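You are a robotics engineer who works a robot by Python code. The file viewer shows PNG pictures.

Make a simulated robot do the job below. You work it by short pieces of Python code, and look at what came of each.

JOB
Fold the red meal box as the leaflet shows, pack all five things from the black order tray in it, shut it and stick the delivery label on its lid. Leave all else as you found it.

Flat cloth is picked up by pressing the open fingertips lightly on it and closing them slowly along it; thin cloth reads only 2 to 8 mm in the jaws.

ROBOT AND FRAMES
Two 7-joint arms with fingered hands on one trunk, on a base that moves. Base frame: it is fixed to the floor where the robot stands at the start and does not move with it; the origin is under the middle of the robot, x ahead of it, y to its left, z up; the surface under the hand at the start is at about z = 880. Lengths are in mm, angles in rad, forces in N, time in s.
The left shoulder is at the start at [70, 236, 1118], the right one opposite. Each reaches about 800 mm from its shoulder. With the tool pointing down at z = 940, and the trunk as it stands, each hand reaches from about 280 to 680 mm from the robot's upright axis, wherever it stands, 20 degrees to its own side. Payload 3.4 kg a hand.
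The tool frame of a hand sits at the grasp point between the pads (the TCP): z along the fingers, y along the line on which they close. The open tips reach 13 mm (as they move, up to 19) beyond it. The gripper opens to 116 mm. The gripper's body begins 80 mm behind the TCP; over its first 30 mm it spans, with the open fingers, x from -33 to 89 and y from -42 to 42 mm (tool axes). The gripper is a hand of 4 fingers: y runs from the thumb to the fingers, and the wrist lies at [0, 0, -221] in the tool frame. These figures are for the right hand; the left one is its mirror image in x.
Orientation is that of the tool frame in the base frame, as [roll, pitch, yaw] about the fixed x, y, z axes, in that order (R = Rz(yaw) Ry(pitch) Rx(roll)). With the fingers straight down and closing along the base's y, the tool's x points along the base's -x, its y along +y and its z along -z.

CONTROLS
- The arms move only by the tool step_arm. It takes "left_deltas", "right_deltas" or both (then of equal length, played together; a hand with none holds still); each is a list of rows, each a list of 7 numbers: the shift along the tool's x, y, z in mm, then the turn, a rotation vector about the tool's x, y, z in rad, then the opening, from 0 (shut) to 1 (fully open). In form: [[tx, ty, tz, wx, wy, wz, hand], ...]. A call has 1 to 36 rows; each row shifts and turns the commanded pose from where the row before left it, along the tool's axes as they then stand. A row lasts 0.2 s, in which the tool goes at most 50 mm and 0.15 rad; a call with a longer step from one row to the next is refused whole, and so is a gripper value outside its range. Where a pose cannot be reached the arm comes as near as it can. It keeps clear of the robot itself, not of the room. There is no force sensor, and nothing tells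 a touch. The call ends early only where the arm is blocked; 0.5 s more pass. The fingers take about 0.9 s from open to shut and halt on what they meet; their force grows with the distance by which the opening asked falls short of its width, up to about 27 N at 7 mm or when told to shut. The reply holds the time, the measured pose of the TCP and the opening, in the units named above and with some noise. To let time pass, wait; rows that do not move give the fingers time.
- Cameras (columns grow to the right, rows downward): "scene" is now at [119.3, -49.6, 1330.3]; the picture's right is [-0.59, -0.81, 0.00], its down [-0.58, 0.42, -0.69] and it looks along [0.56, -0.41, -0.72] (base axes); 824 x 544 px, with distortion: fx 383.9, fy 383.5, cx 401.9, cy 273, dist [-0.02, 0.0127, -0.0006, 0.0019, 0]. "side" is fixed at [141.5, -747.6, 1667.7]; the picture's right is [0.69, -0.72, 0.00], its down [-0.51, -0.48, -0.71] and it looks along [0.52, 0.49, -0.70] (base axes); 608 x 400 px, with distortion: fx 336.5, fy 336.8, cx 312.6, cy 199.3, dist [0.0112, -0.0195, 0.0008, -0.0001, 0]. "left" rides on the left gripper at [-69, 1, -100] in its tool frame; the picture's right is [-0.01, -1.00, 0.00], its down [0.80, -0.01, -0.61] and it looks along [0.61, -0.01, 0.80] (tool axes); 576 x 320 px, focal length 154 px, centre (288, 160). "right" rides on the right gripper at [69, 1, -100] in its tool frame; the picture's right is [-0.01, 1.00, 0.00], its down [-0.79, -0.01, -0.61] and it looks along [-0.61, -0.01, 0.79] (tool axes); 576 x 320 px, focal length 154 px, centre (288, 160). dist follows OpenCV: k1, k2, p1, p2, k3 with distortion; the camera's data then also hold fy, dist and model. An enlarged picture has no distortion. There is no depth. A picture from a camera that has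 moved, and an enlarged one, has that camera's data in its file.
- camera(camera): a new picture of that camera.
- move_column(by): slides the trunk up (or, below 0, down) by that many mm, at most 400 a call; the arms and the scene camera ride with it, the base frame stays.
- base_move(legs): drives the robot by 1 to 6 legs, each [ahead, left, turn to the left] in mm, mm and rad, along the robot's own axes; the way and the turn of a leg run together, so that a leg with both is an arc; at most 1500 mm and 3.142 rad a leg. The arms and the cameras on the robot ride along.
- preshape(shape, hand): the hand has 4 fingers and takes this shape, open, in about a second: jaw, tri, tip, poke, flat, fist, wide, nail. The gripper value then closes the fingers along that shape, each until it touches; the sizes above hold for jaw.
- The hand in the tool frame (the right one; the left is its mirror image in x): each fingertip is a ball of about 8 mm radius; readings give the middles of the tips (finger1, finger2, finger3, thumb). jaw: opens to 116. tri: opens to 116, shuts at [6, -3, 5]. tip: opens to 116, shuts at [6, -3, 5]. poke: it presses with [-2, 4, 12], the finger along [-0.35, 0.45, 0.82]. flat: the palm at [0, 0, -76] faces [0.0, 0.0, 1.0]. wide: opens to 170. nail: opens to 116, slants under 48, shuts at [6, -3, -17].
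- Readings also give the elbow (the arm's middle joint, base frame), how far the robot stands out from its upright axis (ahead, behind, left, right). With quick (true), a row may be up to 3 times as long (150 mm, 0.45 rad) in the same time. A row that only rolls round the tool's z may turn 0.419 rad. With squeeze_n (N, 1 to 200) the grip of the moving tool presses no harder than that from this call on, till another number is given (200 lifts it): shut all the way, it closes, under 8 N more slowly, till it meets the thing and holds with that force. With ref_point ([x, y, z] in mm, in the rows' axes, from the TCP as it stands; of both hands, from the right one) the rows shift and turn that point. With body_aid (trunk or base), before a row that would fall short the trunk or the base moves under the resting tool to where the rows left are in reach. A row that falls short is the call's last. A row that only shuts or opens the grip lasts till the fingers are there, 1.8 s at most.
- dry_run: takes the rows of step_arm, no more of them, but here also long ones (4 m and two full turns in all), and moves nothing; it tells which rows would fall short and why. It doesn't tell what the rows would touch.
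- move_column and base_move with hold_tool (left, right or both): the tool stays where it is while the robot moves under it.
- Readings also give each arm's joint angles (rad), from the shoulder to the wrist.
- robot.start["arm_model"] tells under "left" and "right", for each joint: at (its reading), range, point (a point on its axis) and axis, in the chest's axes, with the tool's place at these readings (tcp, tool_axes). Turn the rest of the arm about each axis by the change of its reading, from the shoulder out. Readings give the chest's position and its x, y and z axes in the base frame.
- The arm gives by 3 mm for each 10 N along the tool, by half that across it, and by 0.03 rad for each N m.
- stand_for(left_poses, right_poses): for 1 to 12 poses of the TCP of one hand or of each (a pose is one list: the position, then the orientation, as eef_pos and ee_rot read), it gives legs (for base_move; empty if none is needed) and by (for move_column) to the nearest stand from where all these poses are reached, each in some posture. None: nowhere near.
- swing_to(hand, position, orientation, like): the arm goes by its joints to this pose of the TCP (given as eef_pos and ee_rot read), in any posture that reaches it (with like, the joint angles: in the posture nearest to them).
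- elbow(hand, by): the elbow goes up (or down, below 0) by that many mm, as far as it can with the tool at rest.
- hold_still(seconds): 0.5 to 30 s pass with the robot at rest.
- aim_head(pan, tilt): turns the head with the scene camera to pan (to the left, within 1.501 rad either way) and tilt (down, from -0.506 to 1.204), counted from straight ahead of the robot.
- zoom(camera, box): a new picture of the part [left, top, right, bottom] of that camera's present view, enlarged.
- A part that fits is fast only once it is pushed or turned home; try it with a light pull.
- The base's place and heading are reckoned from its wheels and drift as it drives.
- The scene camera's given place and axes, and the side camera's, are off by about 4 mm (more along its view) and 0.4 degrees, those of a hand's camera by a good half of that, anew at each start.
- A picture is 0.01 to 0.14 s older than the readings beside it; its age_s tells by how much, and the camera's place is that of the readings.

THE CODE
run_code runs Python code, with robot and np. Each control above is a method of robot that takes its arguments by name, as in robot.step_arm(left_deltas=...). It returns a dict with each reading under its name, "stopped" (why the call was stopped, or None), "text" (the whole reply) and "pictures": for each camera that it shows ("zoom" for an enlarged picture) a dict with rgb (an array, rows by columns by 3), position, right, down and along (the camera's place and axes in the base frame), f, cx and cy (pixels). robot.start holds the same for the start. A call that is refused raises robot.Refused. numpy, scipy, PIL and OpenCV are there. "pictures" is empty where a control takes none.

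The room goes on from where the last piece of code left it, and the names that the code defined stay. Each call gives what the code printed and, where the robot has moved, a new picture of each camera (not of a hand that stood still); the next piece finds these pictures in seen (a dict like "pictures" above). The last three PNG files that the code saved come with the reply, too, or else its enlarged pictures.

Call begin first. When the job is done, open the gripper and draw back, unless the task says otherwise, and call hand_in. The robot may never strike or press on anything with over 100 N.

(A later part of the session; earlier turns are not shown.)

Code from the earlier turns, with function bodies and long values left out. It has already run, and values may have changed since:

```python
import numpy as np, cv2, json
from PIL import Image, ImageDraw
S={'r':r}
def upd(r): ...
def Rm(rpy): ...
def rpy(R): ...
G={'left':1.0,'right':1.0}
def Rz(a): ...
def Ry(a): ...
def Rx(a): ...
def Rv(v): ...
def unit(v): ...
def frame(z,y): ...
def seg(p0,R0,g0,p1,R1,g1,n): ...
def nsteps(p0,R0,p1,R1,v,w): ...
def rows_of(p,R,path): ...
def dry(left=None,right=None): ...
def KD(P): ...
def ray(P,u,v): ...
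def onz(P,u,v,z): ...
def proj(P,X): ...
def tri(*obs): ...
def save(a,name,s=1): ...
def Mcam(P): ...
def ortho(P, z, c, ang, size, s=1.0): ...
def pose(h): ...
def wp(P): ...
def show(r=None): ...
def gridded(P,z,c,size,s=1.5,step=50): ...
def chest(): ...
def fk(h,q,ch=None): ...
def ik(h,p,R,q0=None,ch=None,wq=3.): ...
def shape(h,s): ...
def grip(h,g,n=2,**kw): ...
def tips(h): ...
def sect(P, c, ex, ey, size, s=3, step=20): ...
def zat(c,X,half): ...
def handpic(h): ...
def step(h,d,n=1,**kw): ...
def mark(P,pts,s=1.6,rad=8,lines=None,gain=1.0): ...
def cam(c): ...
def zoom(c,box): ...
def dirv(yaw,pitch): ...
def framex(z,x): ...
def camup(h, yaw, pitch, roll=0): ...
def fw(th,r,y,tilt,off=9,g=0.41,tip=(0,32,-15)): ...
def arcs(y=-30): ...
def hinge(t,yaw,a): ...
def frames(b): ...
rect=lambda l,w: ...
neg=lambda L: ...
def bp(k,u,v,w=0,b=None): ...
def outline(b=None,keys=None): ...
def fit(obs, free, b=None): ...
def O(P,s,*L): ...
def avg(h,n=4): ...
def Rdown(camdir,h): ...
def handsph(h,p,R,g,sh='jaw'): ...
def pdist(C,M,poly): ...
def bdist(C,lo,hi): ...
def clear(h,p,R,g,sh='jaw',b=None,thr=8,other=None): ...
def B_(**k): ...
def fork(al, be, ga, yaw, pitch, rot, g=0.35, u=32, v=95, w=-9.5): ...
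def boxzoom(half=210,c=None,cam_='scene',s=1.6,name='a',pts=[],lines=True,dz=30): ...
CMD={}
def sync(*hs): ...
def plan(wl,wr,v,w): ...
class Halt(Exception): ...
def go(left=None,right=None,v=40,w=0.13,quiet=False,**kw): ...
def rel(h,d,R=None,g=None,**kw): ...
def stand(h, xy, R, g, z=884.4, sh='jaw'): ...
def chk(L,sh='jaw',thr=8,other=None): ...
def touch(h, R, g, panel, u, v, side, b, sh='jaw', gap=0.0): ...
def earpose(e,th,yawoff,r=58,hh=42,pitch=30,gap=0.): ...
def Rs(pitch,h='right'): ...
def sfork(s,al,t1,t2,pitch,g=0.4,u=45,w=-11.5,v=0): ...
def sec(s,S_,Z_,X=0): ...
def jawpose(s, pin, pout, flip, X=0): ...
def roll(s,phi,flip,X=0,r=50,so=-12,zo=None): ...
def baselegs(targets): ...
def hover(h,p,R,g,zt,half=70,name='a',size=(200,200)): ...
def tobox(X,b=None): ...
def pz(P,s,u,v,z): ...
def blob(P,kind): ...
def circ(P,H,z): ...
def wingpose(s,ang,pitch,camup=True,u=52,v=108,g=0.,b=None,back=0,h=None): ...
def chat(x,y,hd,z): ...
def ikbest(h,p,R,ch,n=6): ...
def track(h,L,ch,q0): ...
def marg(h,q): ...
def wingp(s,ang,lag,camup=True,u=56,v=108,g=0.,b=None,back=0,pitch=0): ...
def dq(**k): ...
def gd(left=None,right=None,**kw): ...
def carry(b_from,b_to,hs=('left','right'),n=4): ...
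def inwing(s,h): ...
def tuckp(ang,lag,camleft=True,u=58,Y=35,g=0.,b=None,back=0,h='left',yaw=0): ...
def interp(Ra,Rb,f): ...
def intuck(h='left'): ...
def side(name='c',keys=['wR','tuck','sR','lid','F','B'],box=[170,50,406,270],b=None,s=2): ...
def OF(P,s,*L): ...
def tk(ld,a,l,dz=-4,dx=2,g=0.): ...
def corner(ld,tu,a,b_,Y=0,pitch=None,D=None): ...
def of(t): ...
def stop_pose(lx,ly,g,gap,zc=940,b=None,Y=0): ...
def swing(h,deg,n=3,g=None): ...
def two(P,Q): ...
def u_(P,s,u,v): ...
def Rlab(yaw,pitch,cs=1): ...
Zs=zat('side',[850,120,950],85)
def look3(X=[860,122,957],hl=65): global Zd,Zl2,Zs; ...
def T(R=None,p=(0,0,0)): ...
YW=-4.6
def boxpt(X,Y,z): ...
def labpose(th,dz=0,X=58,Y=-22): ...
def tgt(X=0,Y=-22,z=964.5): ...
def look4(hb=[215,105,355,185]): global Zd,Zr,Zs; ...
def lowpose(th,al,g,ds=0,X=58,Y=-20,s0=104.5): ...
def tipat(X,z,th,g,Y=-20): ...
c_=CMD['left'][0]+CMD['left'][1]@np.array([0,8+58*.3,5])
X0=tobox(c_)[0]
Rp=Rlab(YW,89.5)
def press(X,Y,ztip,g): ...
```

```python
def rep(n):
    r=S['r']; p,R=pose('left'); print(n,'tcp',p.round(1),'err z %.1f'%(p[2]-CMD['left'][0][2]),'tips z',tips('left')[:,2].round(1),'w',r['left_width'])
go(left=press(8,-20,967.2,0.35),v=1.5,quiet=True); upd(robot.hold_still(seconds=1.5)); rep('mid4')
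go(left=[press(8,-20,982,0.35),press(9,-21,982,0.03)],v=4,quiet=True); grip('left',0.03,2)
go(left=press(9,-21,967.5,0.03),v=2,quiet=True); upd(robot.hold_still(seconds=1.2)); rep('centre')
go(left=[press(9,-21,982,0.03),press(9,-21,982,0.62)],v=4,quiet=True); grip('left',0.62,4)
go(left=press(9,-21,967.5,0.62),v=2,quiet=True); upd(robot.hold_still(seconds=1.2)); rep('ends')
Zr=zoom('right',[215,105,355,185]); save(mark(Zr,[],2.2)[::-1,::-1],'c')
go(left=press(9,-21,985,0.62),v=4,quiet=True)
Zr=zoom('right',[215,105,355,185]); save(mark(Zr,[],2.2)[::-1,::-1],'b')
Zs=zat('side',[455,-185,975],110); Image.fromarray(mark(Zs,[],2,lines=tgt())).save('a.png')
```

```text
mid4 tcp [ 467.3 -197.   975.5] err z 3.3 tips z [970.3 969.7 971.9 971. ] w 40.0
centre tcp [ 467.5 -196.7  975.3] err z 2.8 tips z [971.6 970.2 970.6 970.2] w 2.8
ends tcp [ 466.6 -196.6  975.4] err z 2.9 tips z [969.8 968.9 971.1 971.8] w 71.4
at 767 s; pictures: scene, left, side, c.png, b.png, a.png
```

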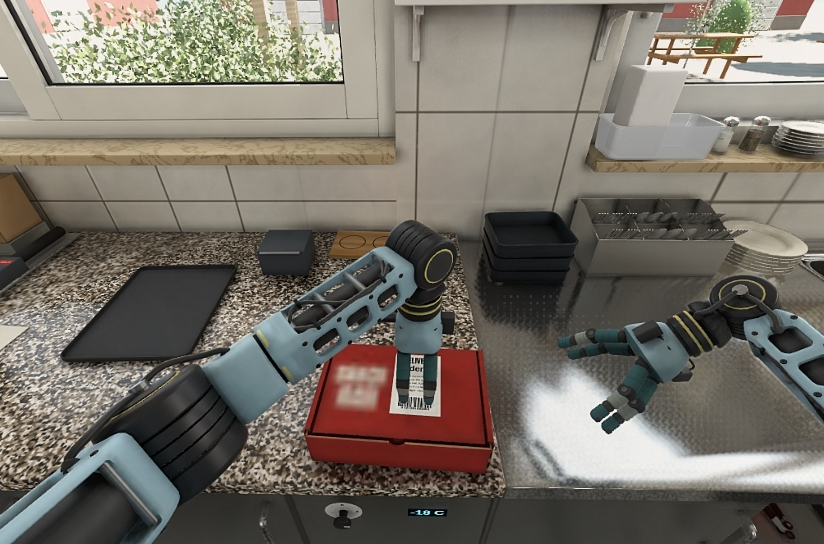

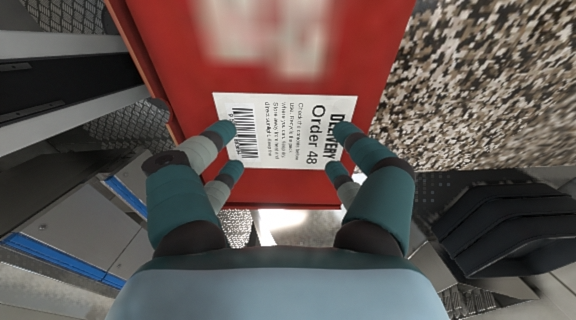

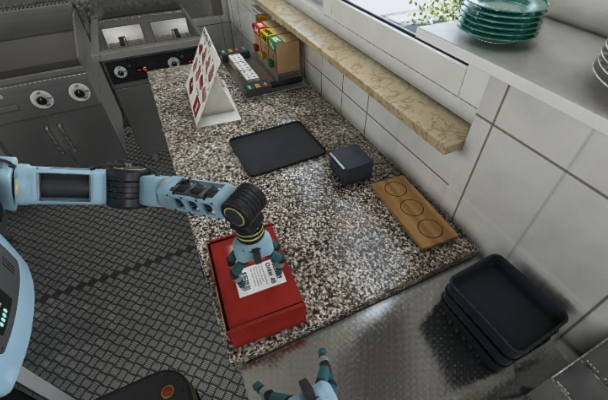

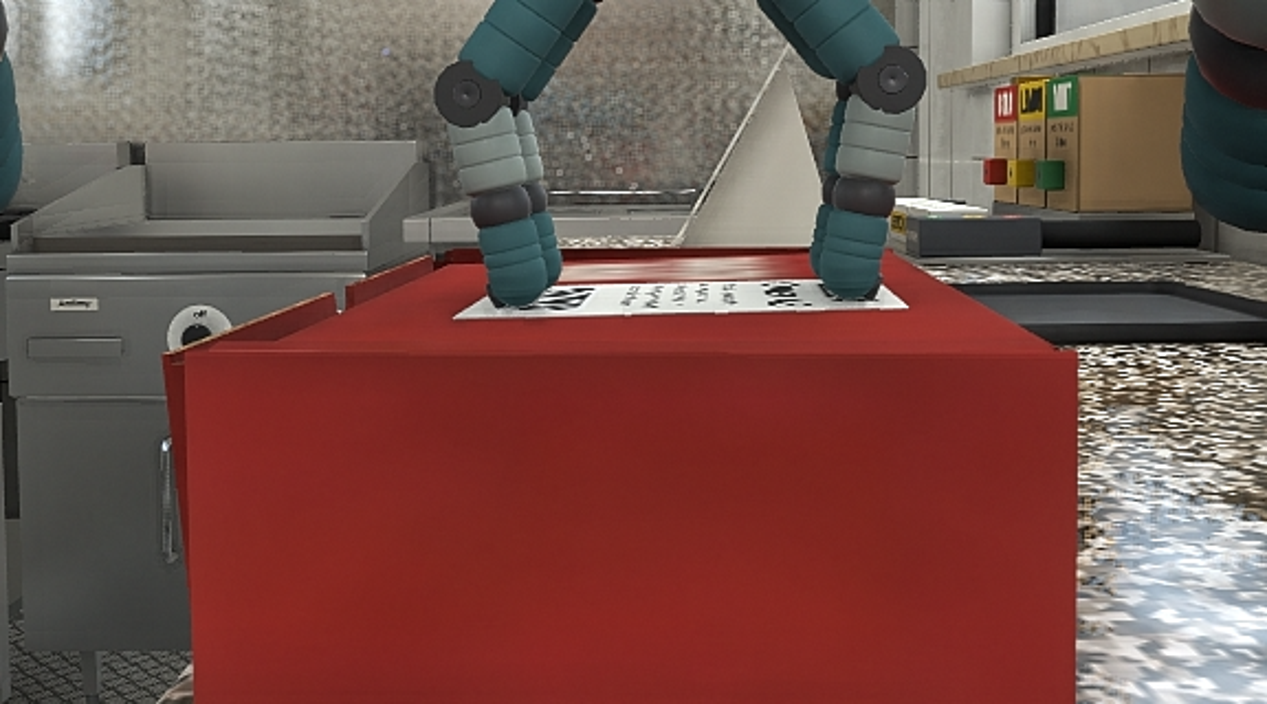

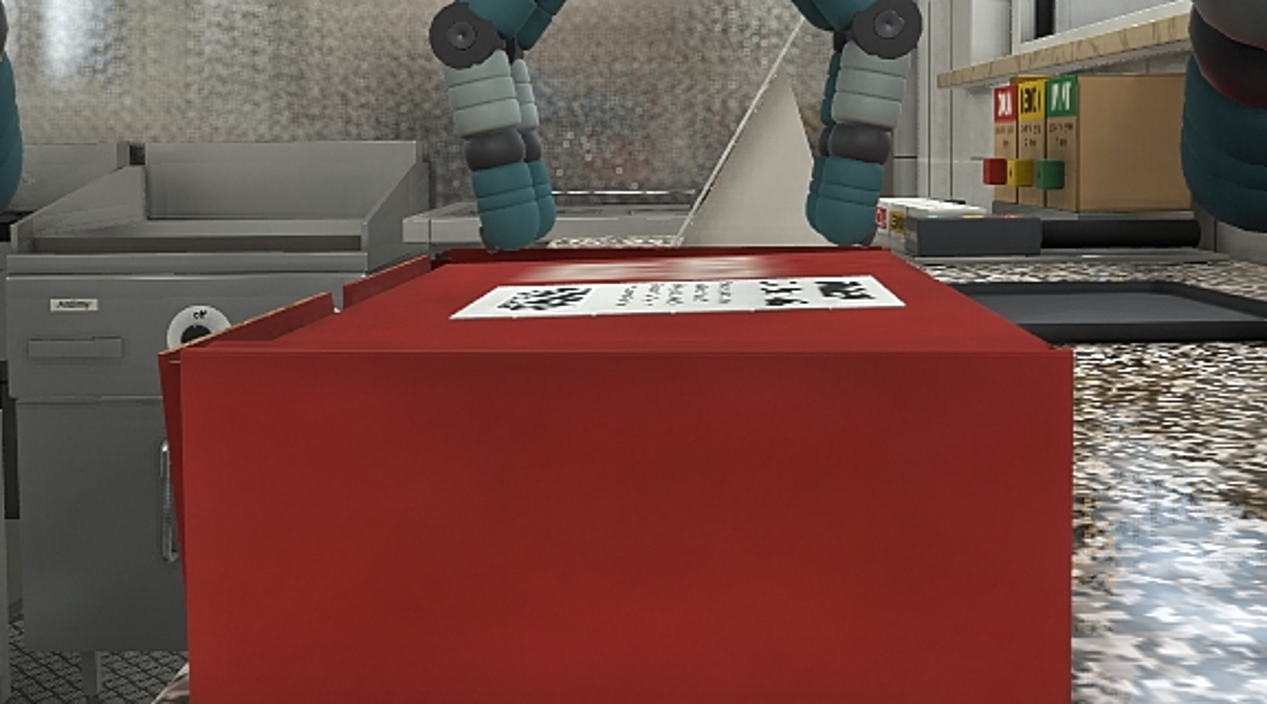

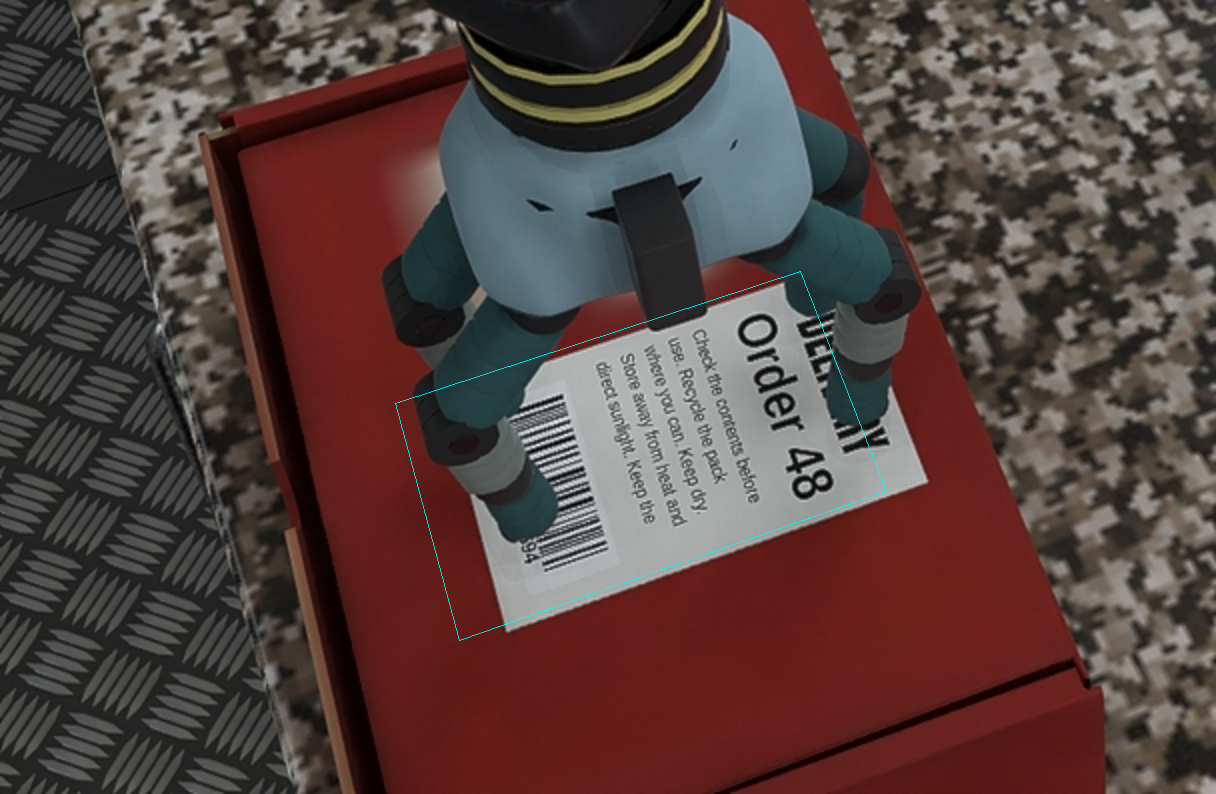

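```python
Zs0=zat('side',[455,-185,975],110)
Rq=Rlab(YW,88.5)
go(left=[press(9,-21,990,0.3),(boxpt(-48,-21,992),Rq,0.3)],v=10,quiet=True)
for zt in (972,969.5,968.3):
    go(left=(boxpt(-48,-21,zt+5),Rq,0.3),v=2.5,quiet=True); rep(zt)
r=upd(robot.step_arm(left_deltas=[[0,0,0,0,0,0,g] for g in (0.27,0.24,0.21,0.18,0.18,0.18)])); G['left']=0.18; rep('closed')
Zr=zoom('right',[215,105,355,185]); save(mark(Zr,[],2.2)[::-1,::-1],'c')
go(left=(boxpt(-48,-21,995),Rq,0.18),v=4,quiet=True)
Zs=zat('side',[455,-185,975],110); Image.fromarray(mark(Zs,[],2,lines=tgt())).save('a.png')
```

```text
972 tcp [ 410.5 -192.8  976.9] err z -0.1 tips z [971.9 971.2 972.7 972.7] w 34.4
969.5 tcp [ 411.2 -192.2  974.7] err z 0.2 tips z [969.7 969.  970.5 970.5] w 34.4
968.3 tcp [ 411.2 -192.2  974.5] err z 1.2 tips z [969.4 968.7 971.  970.5] w 34.6
closed tcp [ 409.7 -192.6  974.1] err z 0.8 tips z [969.6 969.9 970.5 968.9] w 21.6
at 776 s; pictures: scene, left, side, c.png, a.png
```

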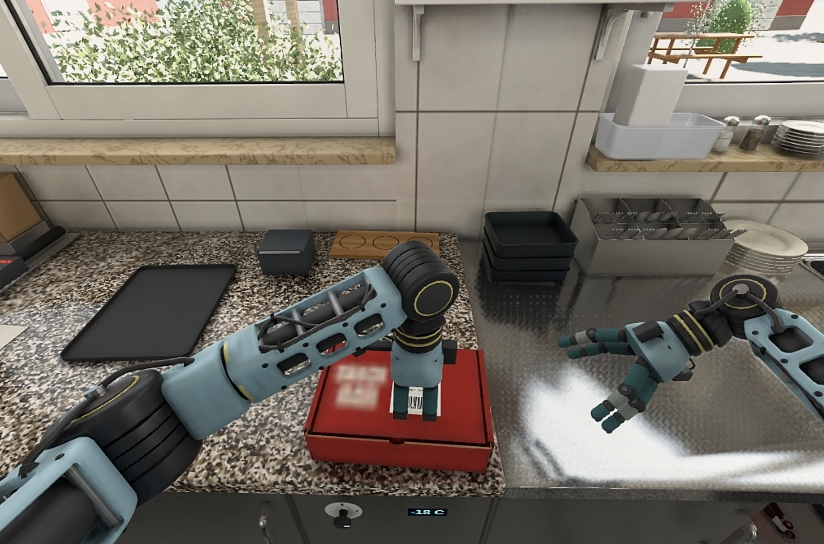

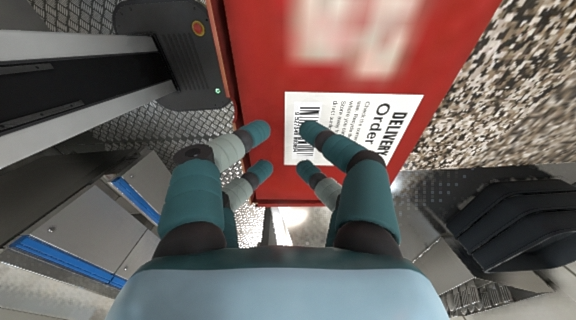

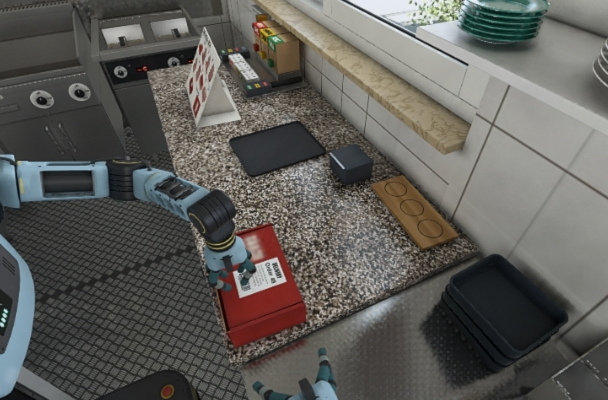

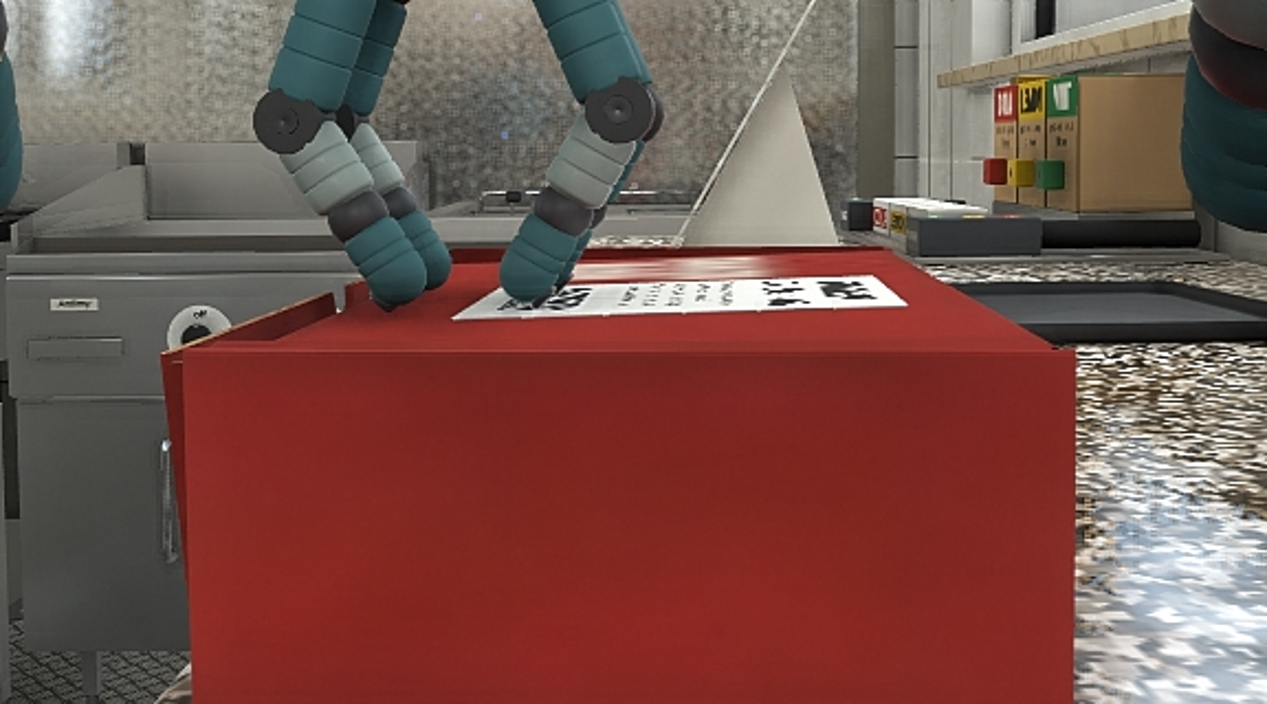

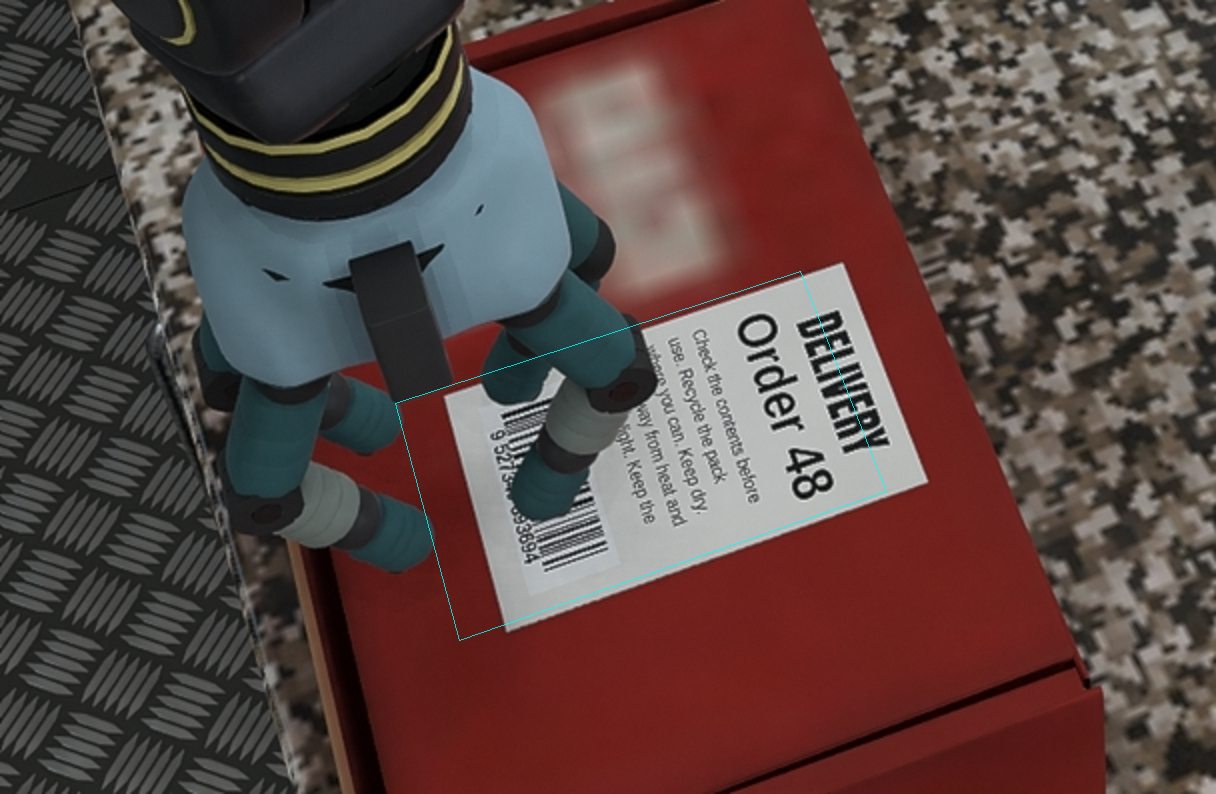

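```python
go(left=press(9,-21,985,0.3),v=10,quiet=True); grip('left',0.3,2)
go(left=press(9,-21,967.5,0.3),v=2.5,quiet=True); upd(robot.hold_still(seconds=1.2)); rep('last')
go(left=press(9,-21,1000,0.3),v=5,quiet=True)
gd(left=[(np.array([430,-150,1070]),Rlab(0,75),1.0),(np.array([400,130,1090]),Rlab(0,55),1.0)],v=25)
upd(robot.hold_still(seconds=3))
Zr=zoom('right',[215,85,355,165]); save(mark(Zr,[],2.2)[::-1,::-1],'c')
gd(right=[([430,-480,1050],None,None),([380,-500,1100],None,None)],v=25)
Zd=zat('scene',[455,-175,940],135); Image.fromarray(mark(Zd,[],1.5)).save('a.png')
Zs=zat('side',[455,-185,930],150); Image.fromarray(mark(Zs,[],2)).save('b.png')
show()
```

```text
last tcp [ 467.2 -197.2  976.2] err z 3.7 tips z [970.9 970.8 971.1 971.6] w 34.1
left at [ 401.3  128.8 1088.8] err [ 1.3 -1.2 -1.2] rot 0.004 w 115.8 q [ 1.06  1.5  -0.95  2.34  1.16 -1.27 -2.25]
right at [ 379.1 -499.9 1099. ] err [-0.9  0.1 -1. ] rot 0.002 w 115.9 q [ 0.72  1.23 -0.49  1.49 -0.98  1.67  0.22]
left [ 401.5  129.1 1088.4] z [ 0.57 -0.   -0.82] y [-0.82 -0.   -0.57] w 115.8 jaw q [1.056, 1.494, -0.948, 2.335, 1.154, -1.272, -2.25] el [  51.  339. 1237.]
right [ 379.1 -499.9 1099. ] z [-0.01  0.76 -0.65] y [-1. -0.  0.] w 115.9 jaw q [0.719, 1.23, -0.492, 1.491, -0.983, 1.667, 0.218] el [  79. -661. 1183.]
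t 791.8 base [ -71.7 -167.4] -0.011 chest [ -70.6 -170.1 1244.7] stopped None
at 792 s; pictures: scene, right, left, side, c.png, a.png, b.png
```

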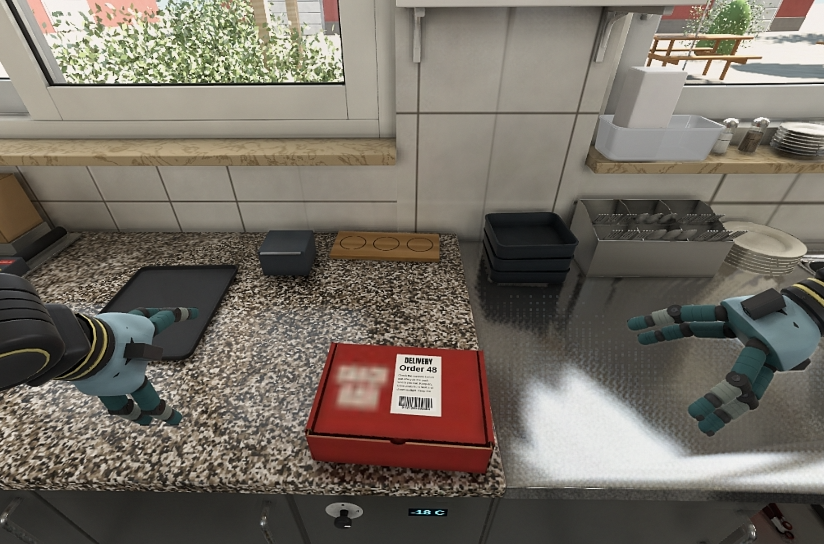

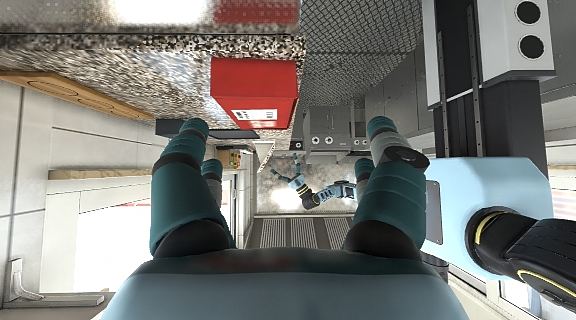

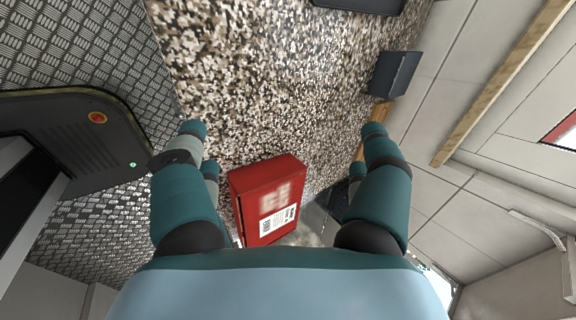

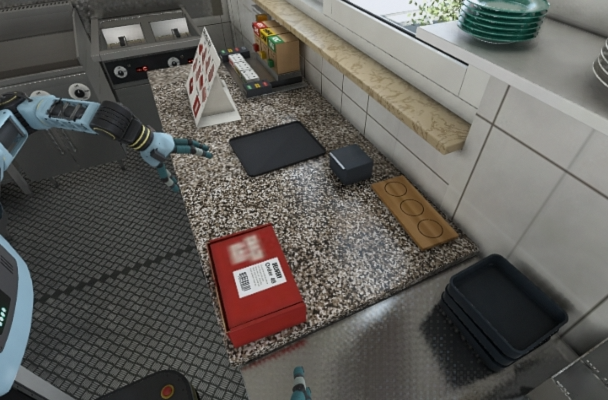

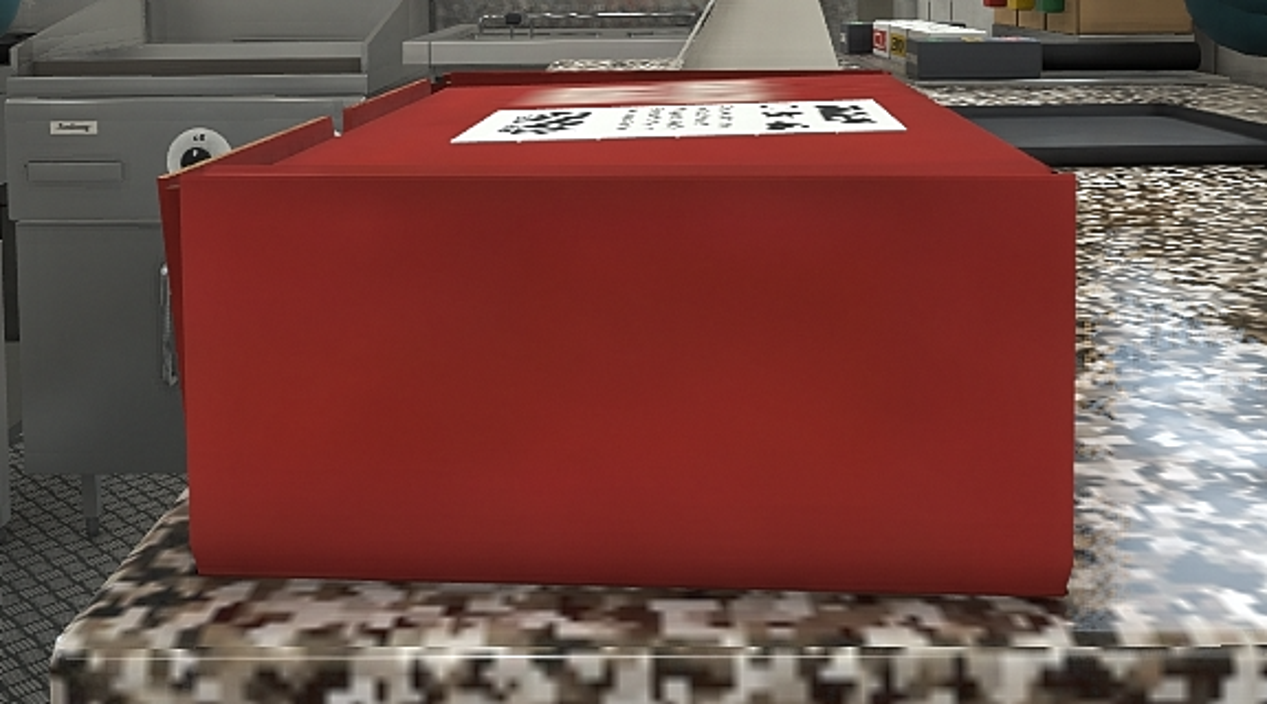

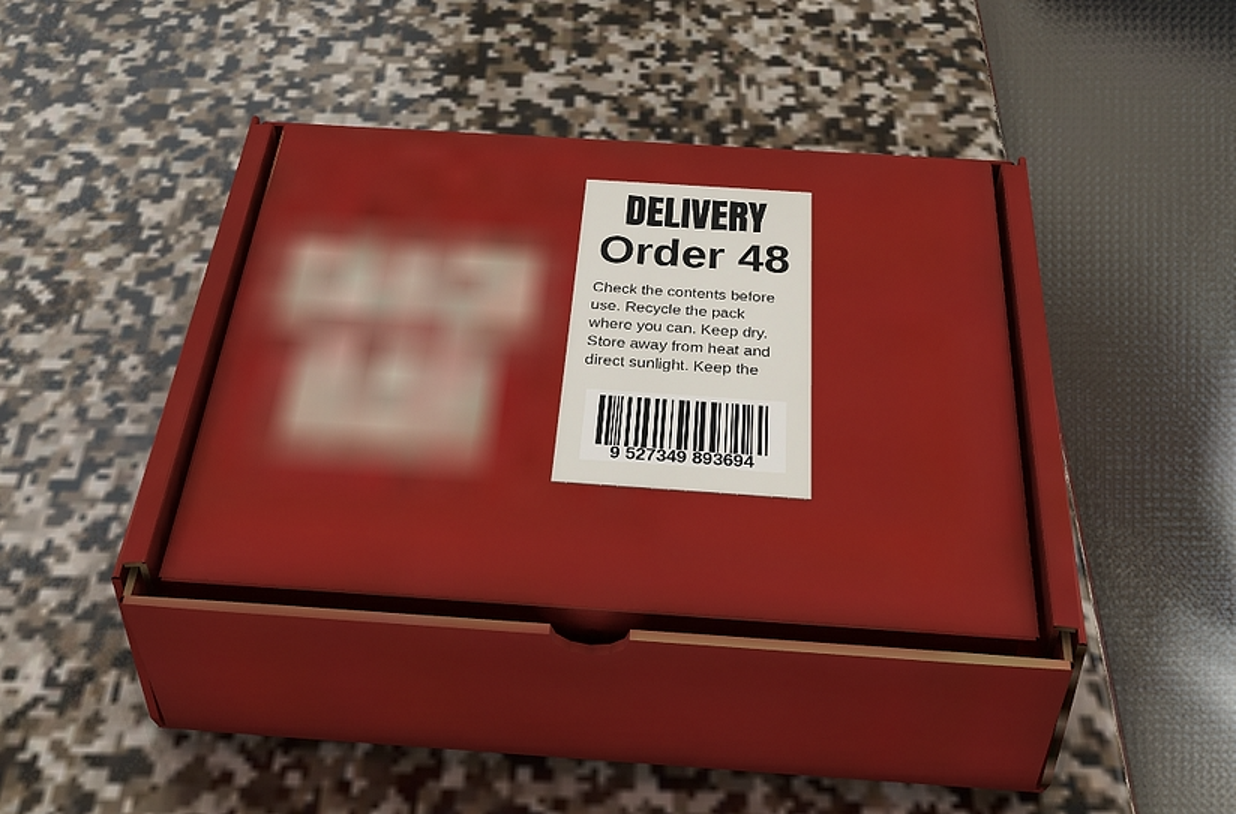

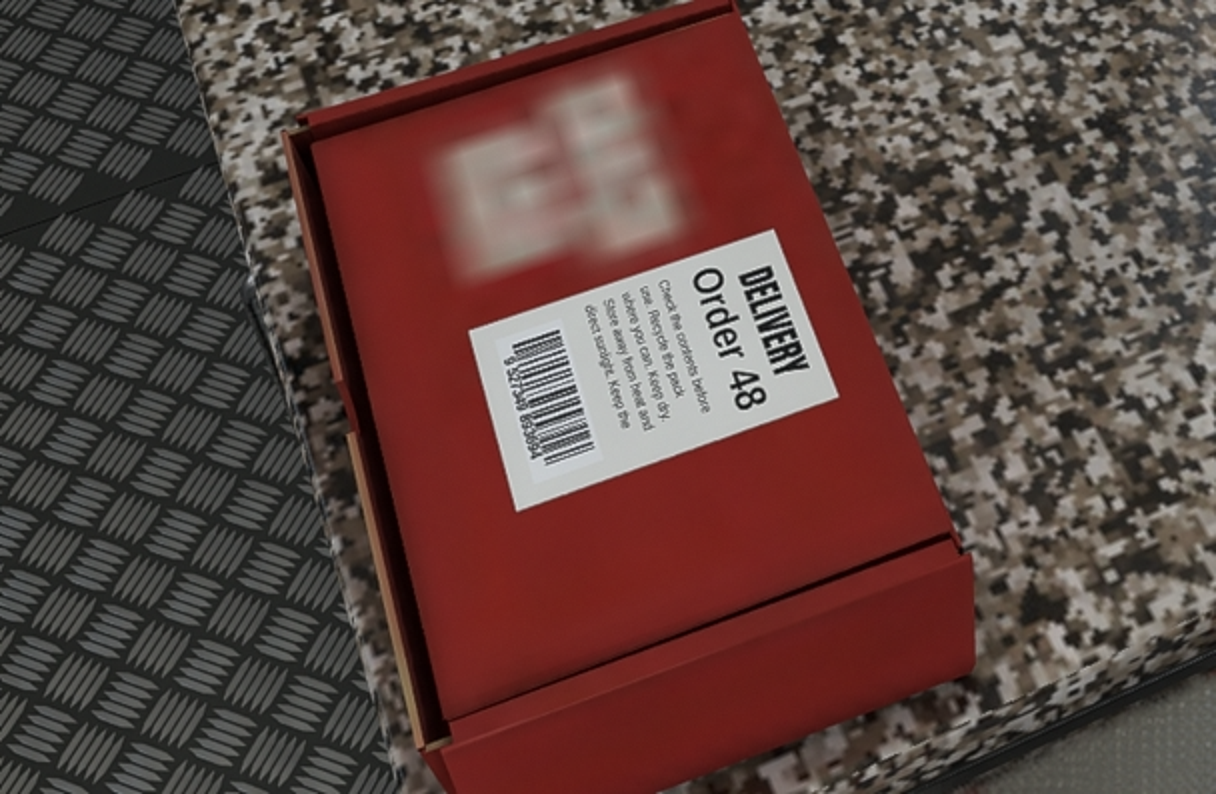

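```python
Rn=Rlab(YW,35)
def nud(X,z=951,Y=0): return boxpt(X,Y,z)-Rn@np.array([0,-8,5]),Rn,0.02   # upper tips' middles at X,z
for X in (-125,-110,-97): print(X,nud(X)[0].round(1),clear('left',*nud(X),thr=15))
way=[(np.array([370,-60,1070]),Rlab(0,45),0.02),(nud(-130)[0]+[0,0,90],Rn,0.02),nud(-125),nud(-110)]
print(dq(left=way+[nud(-97)]))
gd(right=[([420,-480,1050],None,None),([420,-452,992],None,None)],v=25)
gd(left=way[:3],v=18); go(left=way[3],v=5)
print(np.array([tobox(t) for t in tips('left')]).round(1))
def sv(n):
    Z=zoom('right',[250,85,390,165]); save(mark(Z,[],2.2)[::-1,::-1],n); return Z
Z=sv('a')
```

```text
-125 [ 326.2 -162.5  947.3] 
-110 [ 341.2 -163.7  947.3] F:tip+- 6
-97 [ 354.2 -164.7  947.3] F:tip+- -7, lid:fin+- 7, tuck:tip+- 3
every row is in reach
right at [ 420.  -451.   992.2] err [-0.   1.   0.2] rot 0.004 w 115.9 q [ 0.69  0.99 -0.62  1.34 -1.17  1.52  0.11]
left at [ 326.3 -165.7  946. ] err [ 0.  -3.3 -1.3] rot 0.004 w 3.0 q [ 0.95  0.42 -1.76  2.22 -0.1  -1.75 -1.46]
left at [ 342.2 -167.6  946.3] err [ 1.  -3.9 -1. ] rot 0.004 w 3.0 q [ 0.96  0.42 -1.74  2.18 -0.07 -1.71 -1.47]
[[-118.7   14.8   54.8]
 [-119.4  -22.5   53.3]
 [-107.6  -22.8   68.1]
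 [-108.4   14.8   69.4]]
at 800 s; pictures: scene, right, left, side, a.png
```

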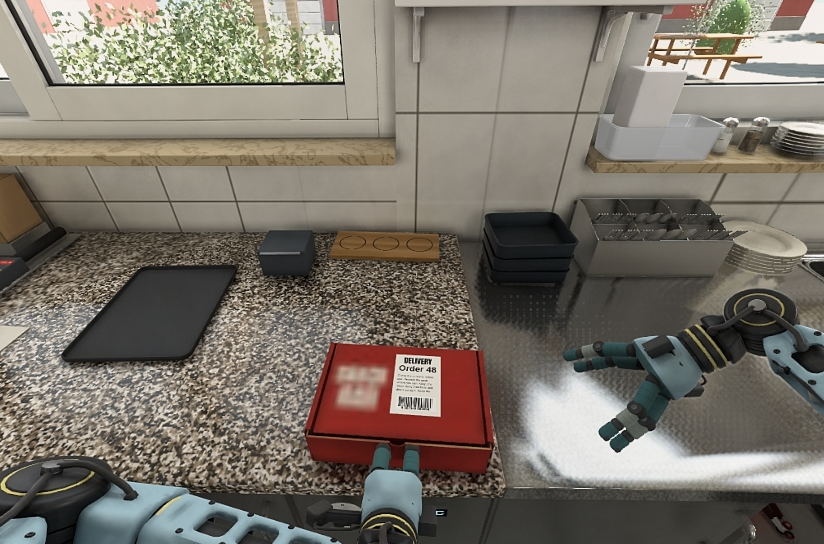

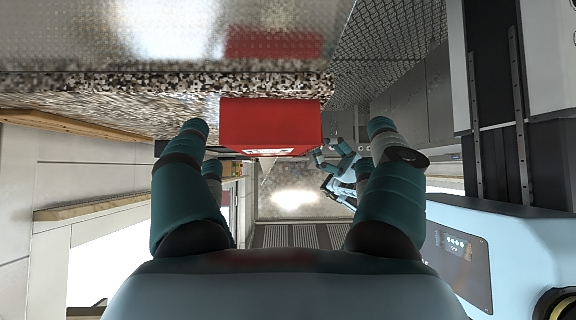

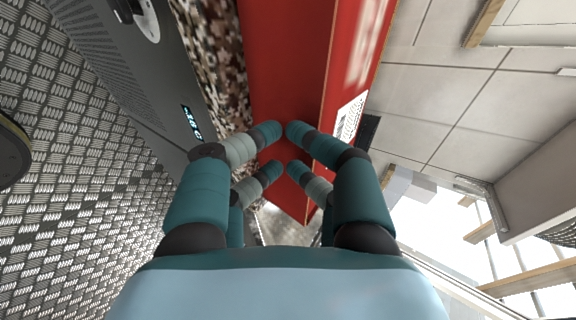

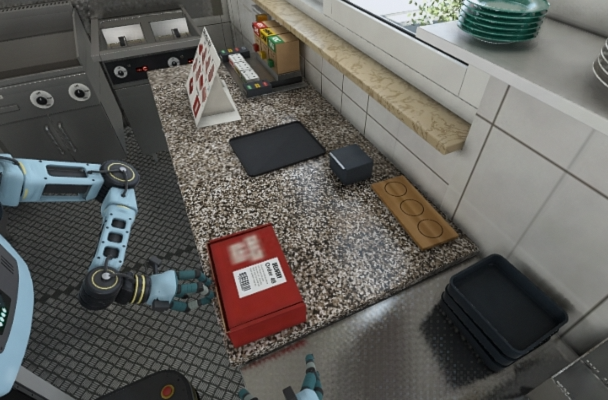

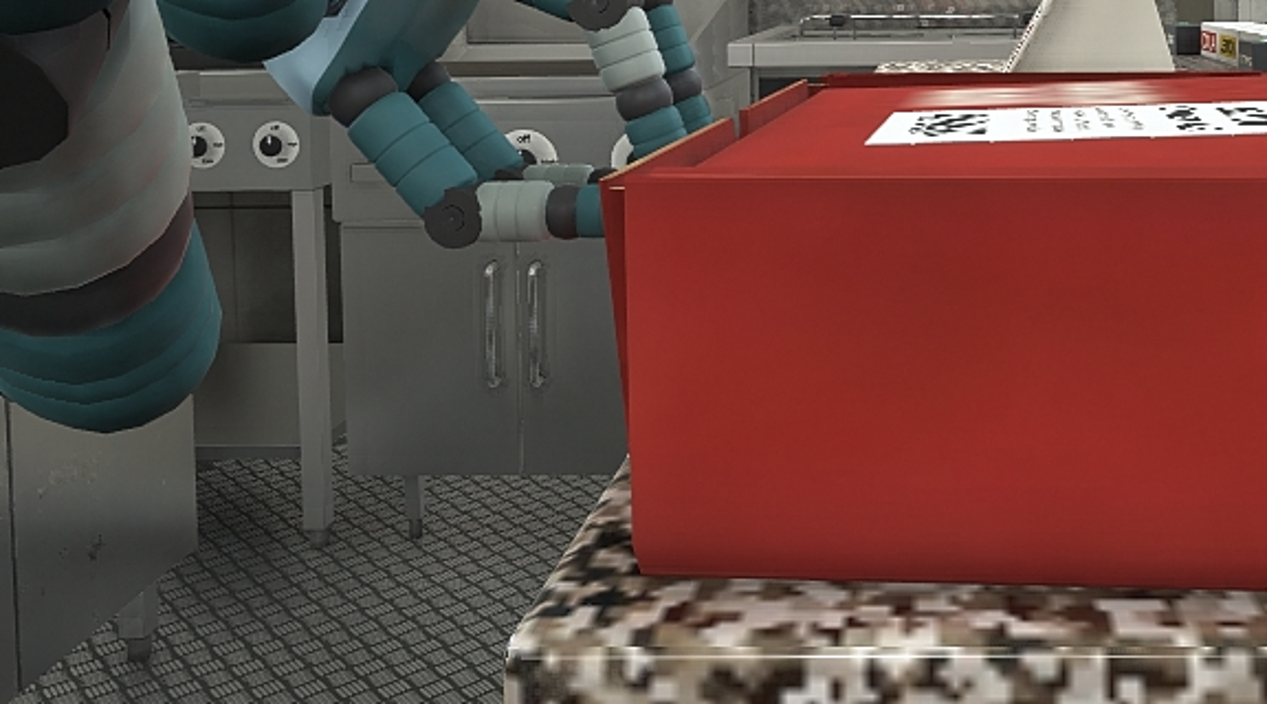

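```python
go(left=nud(-96.5,952,3),v=1.5); upd(robot.hold_still(seconds=1.0))
print(np.array([tobox(t) for t in tips('left')]).round(1))
Z=sv('a')
go(left=nud(-118,952,3),v=2); upd(robot.hold_still(seconds=1.5))
Z=sv('b')
```

```text
left at [ 355.  -163.8  948.4] err [ 0.1 -2.   0.1] rot 0.003 w 2.1 q [ 0.98  0.44 -1.72  2.17 -0.05 -1.68 -1.49]
[[-106.3   19.5   57.1]
 [-106.9  -17.8   55.8]
 [ -95.6  -17.7   71.1]
 [ -95.9   20.3   72.8]]
left at [ 333.7 -162.4  948. ] err [ 0.2 -2.4 -0.3] rot 0.002 w 2.2 q [ 0.96  0.43 -1.75  2.22 -0.09 -1.73 -1.47]
at 808 s; pictures: scene, left, side, a.png, b.png
```

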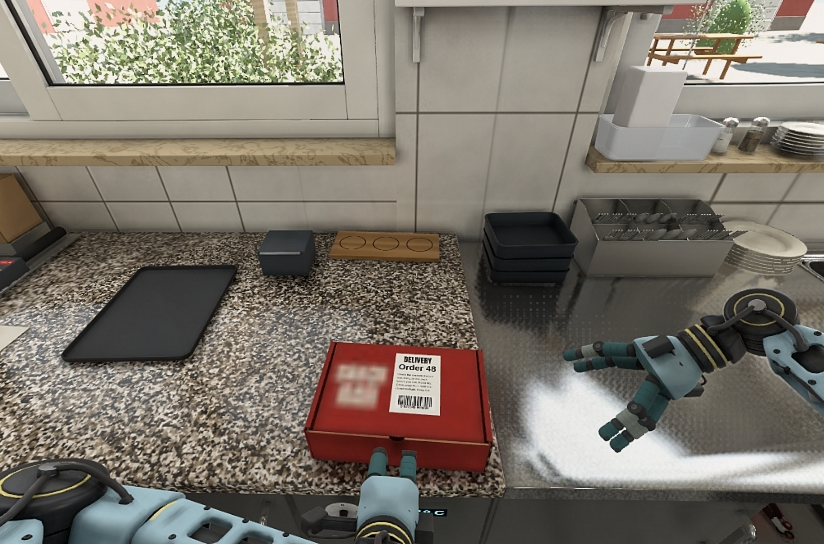

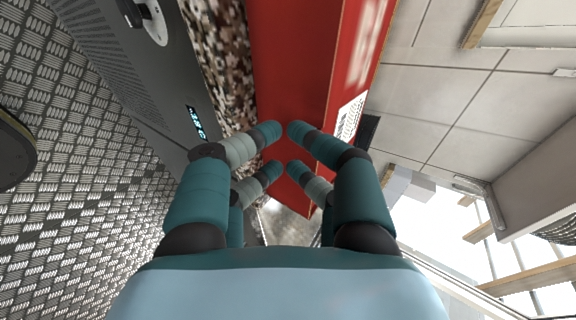

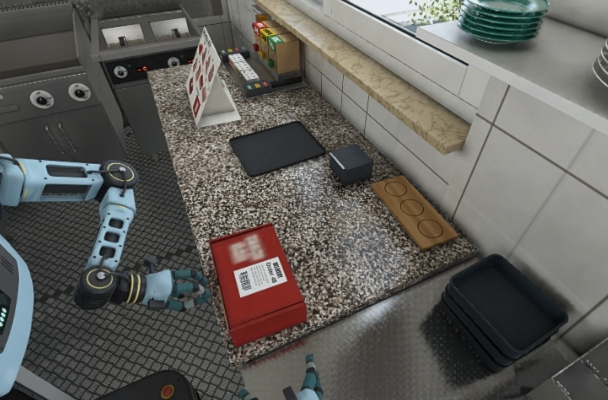

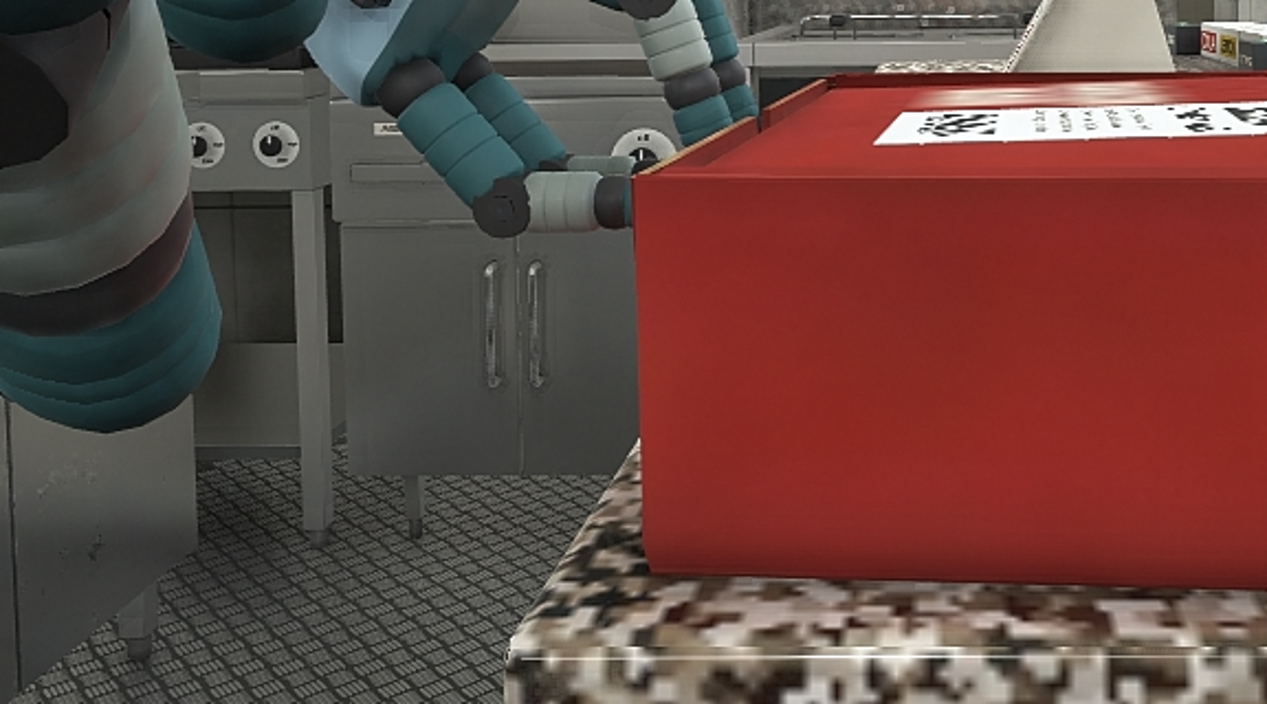

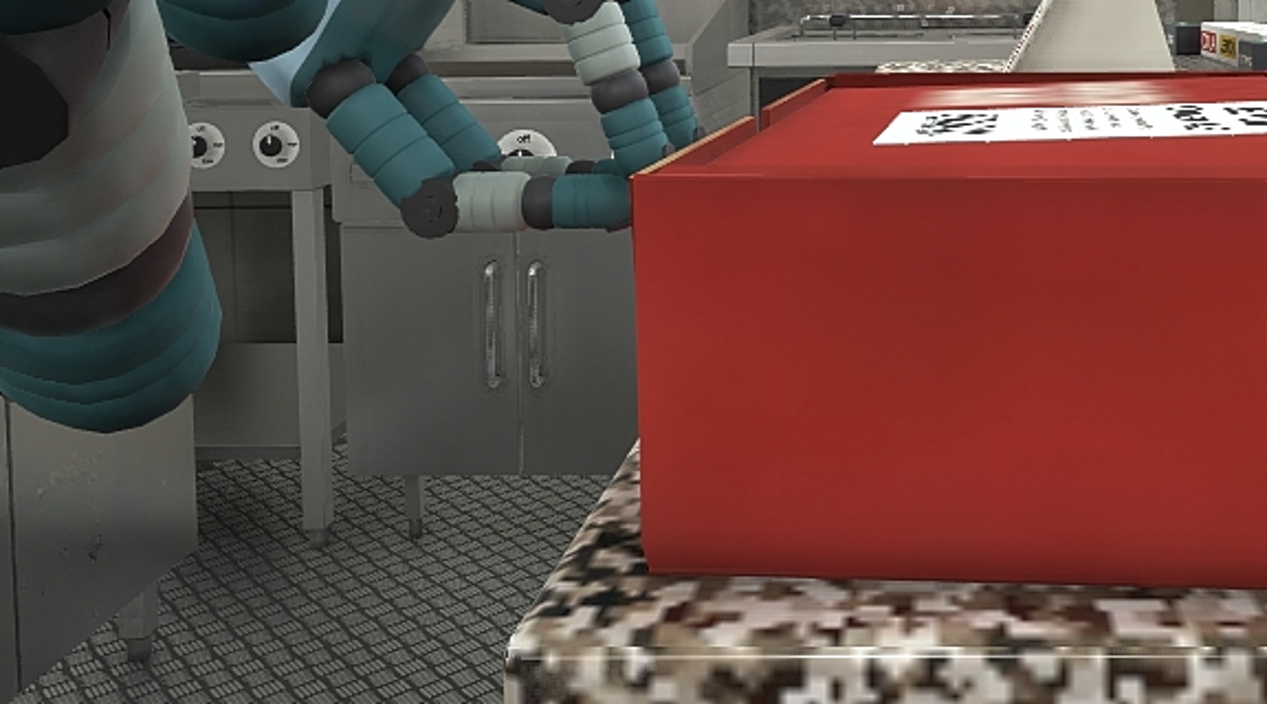

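```python
gd(left=[nud(-130,952,3),(nud(-130)[0]+[0,0,90],Rn,0.02),(np.array([370,-60,1080]),Rlab(0,45),0.3),(np.array([400,140,1100]),Rlab(0,55),1.0)],v=20)
upd(robot.hold_still(seconds=12))
Z=zoom('right',[200,85,340,165]); save(mark(Z,[],2.2)[::-1,::-1],'c')
gd(right=[([410,-480,1050],None,None),([370,-510,1110],None,None)],v=25)
Zd=zat('scene',[455,-175,940],135); Image.fromarray(mark(Zd,[],1.5)).save('a.png')
A0=robot.start['pictures']['side']['rgb']; A1=cam('side')['rgb']
Image.fromarray(np.vstack([A0,A1])).resize((1064,1400),Image.BICUBIC).save('b.png')
show()
```

```text
left at [ 401.2  138.5 1098.6] err [ 1.2 -1.5 -1.4] rot 0.002 w 115.4 q [ 1.    1.52 -0.86  2.33  1.2  -1.28 -2.29]
right at [ 370.  -510.4 1110.8] err [-0.  -0.4  0.8] rot 0.001 w 115.9 q [ 0.7   1.28 -0.47  1.5  -0.94  1.69  0.21]
left [ 401.2  138.1 1098.5] z [ 0.57  0.   -0.82] y [-0.82 -0.   -0.57] w 115.4 jaw q [1.002, 1.515, -0.857, 2.327, 1.196, -1.281, -2.286] el [  45.  339. 1242.]
right [ 370.  -510.4 1110.8] z [-0.01  0.76 -0.65] y [-1.   -0.01  0.  ] w 115.9 jaw q [0.703, 1.279, -0.471, 1.497, -0.942, 1.686, 0.208] el [  69. -665. 1193.]
t 827.5 base [ -71.7 -167.4] -0.011 chest [ -71.  -169.5 1244.5] stopped None
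at 828 s; pictures: scene, right, left, side, c.png, a.png, b.png
```

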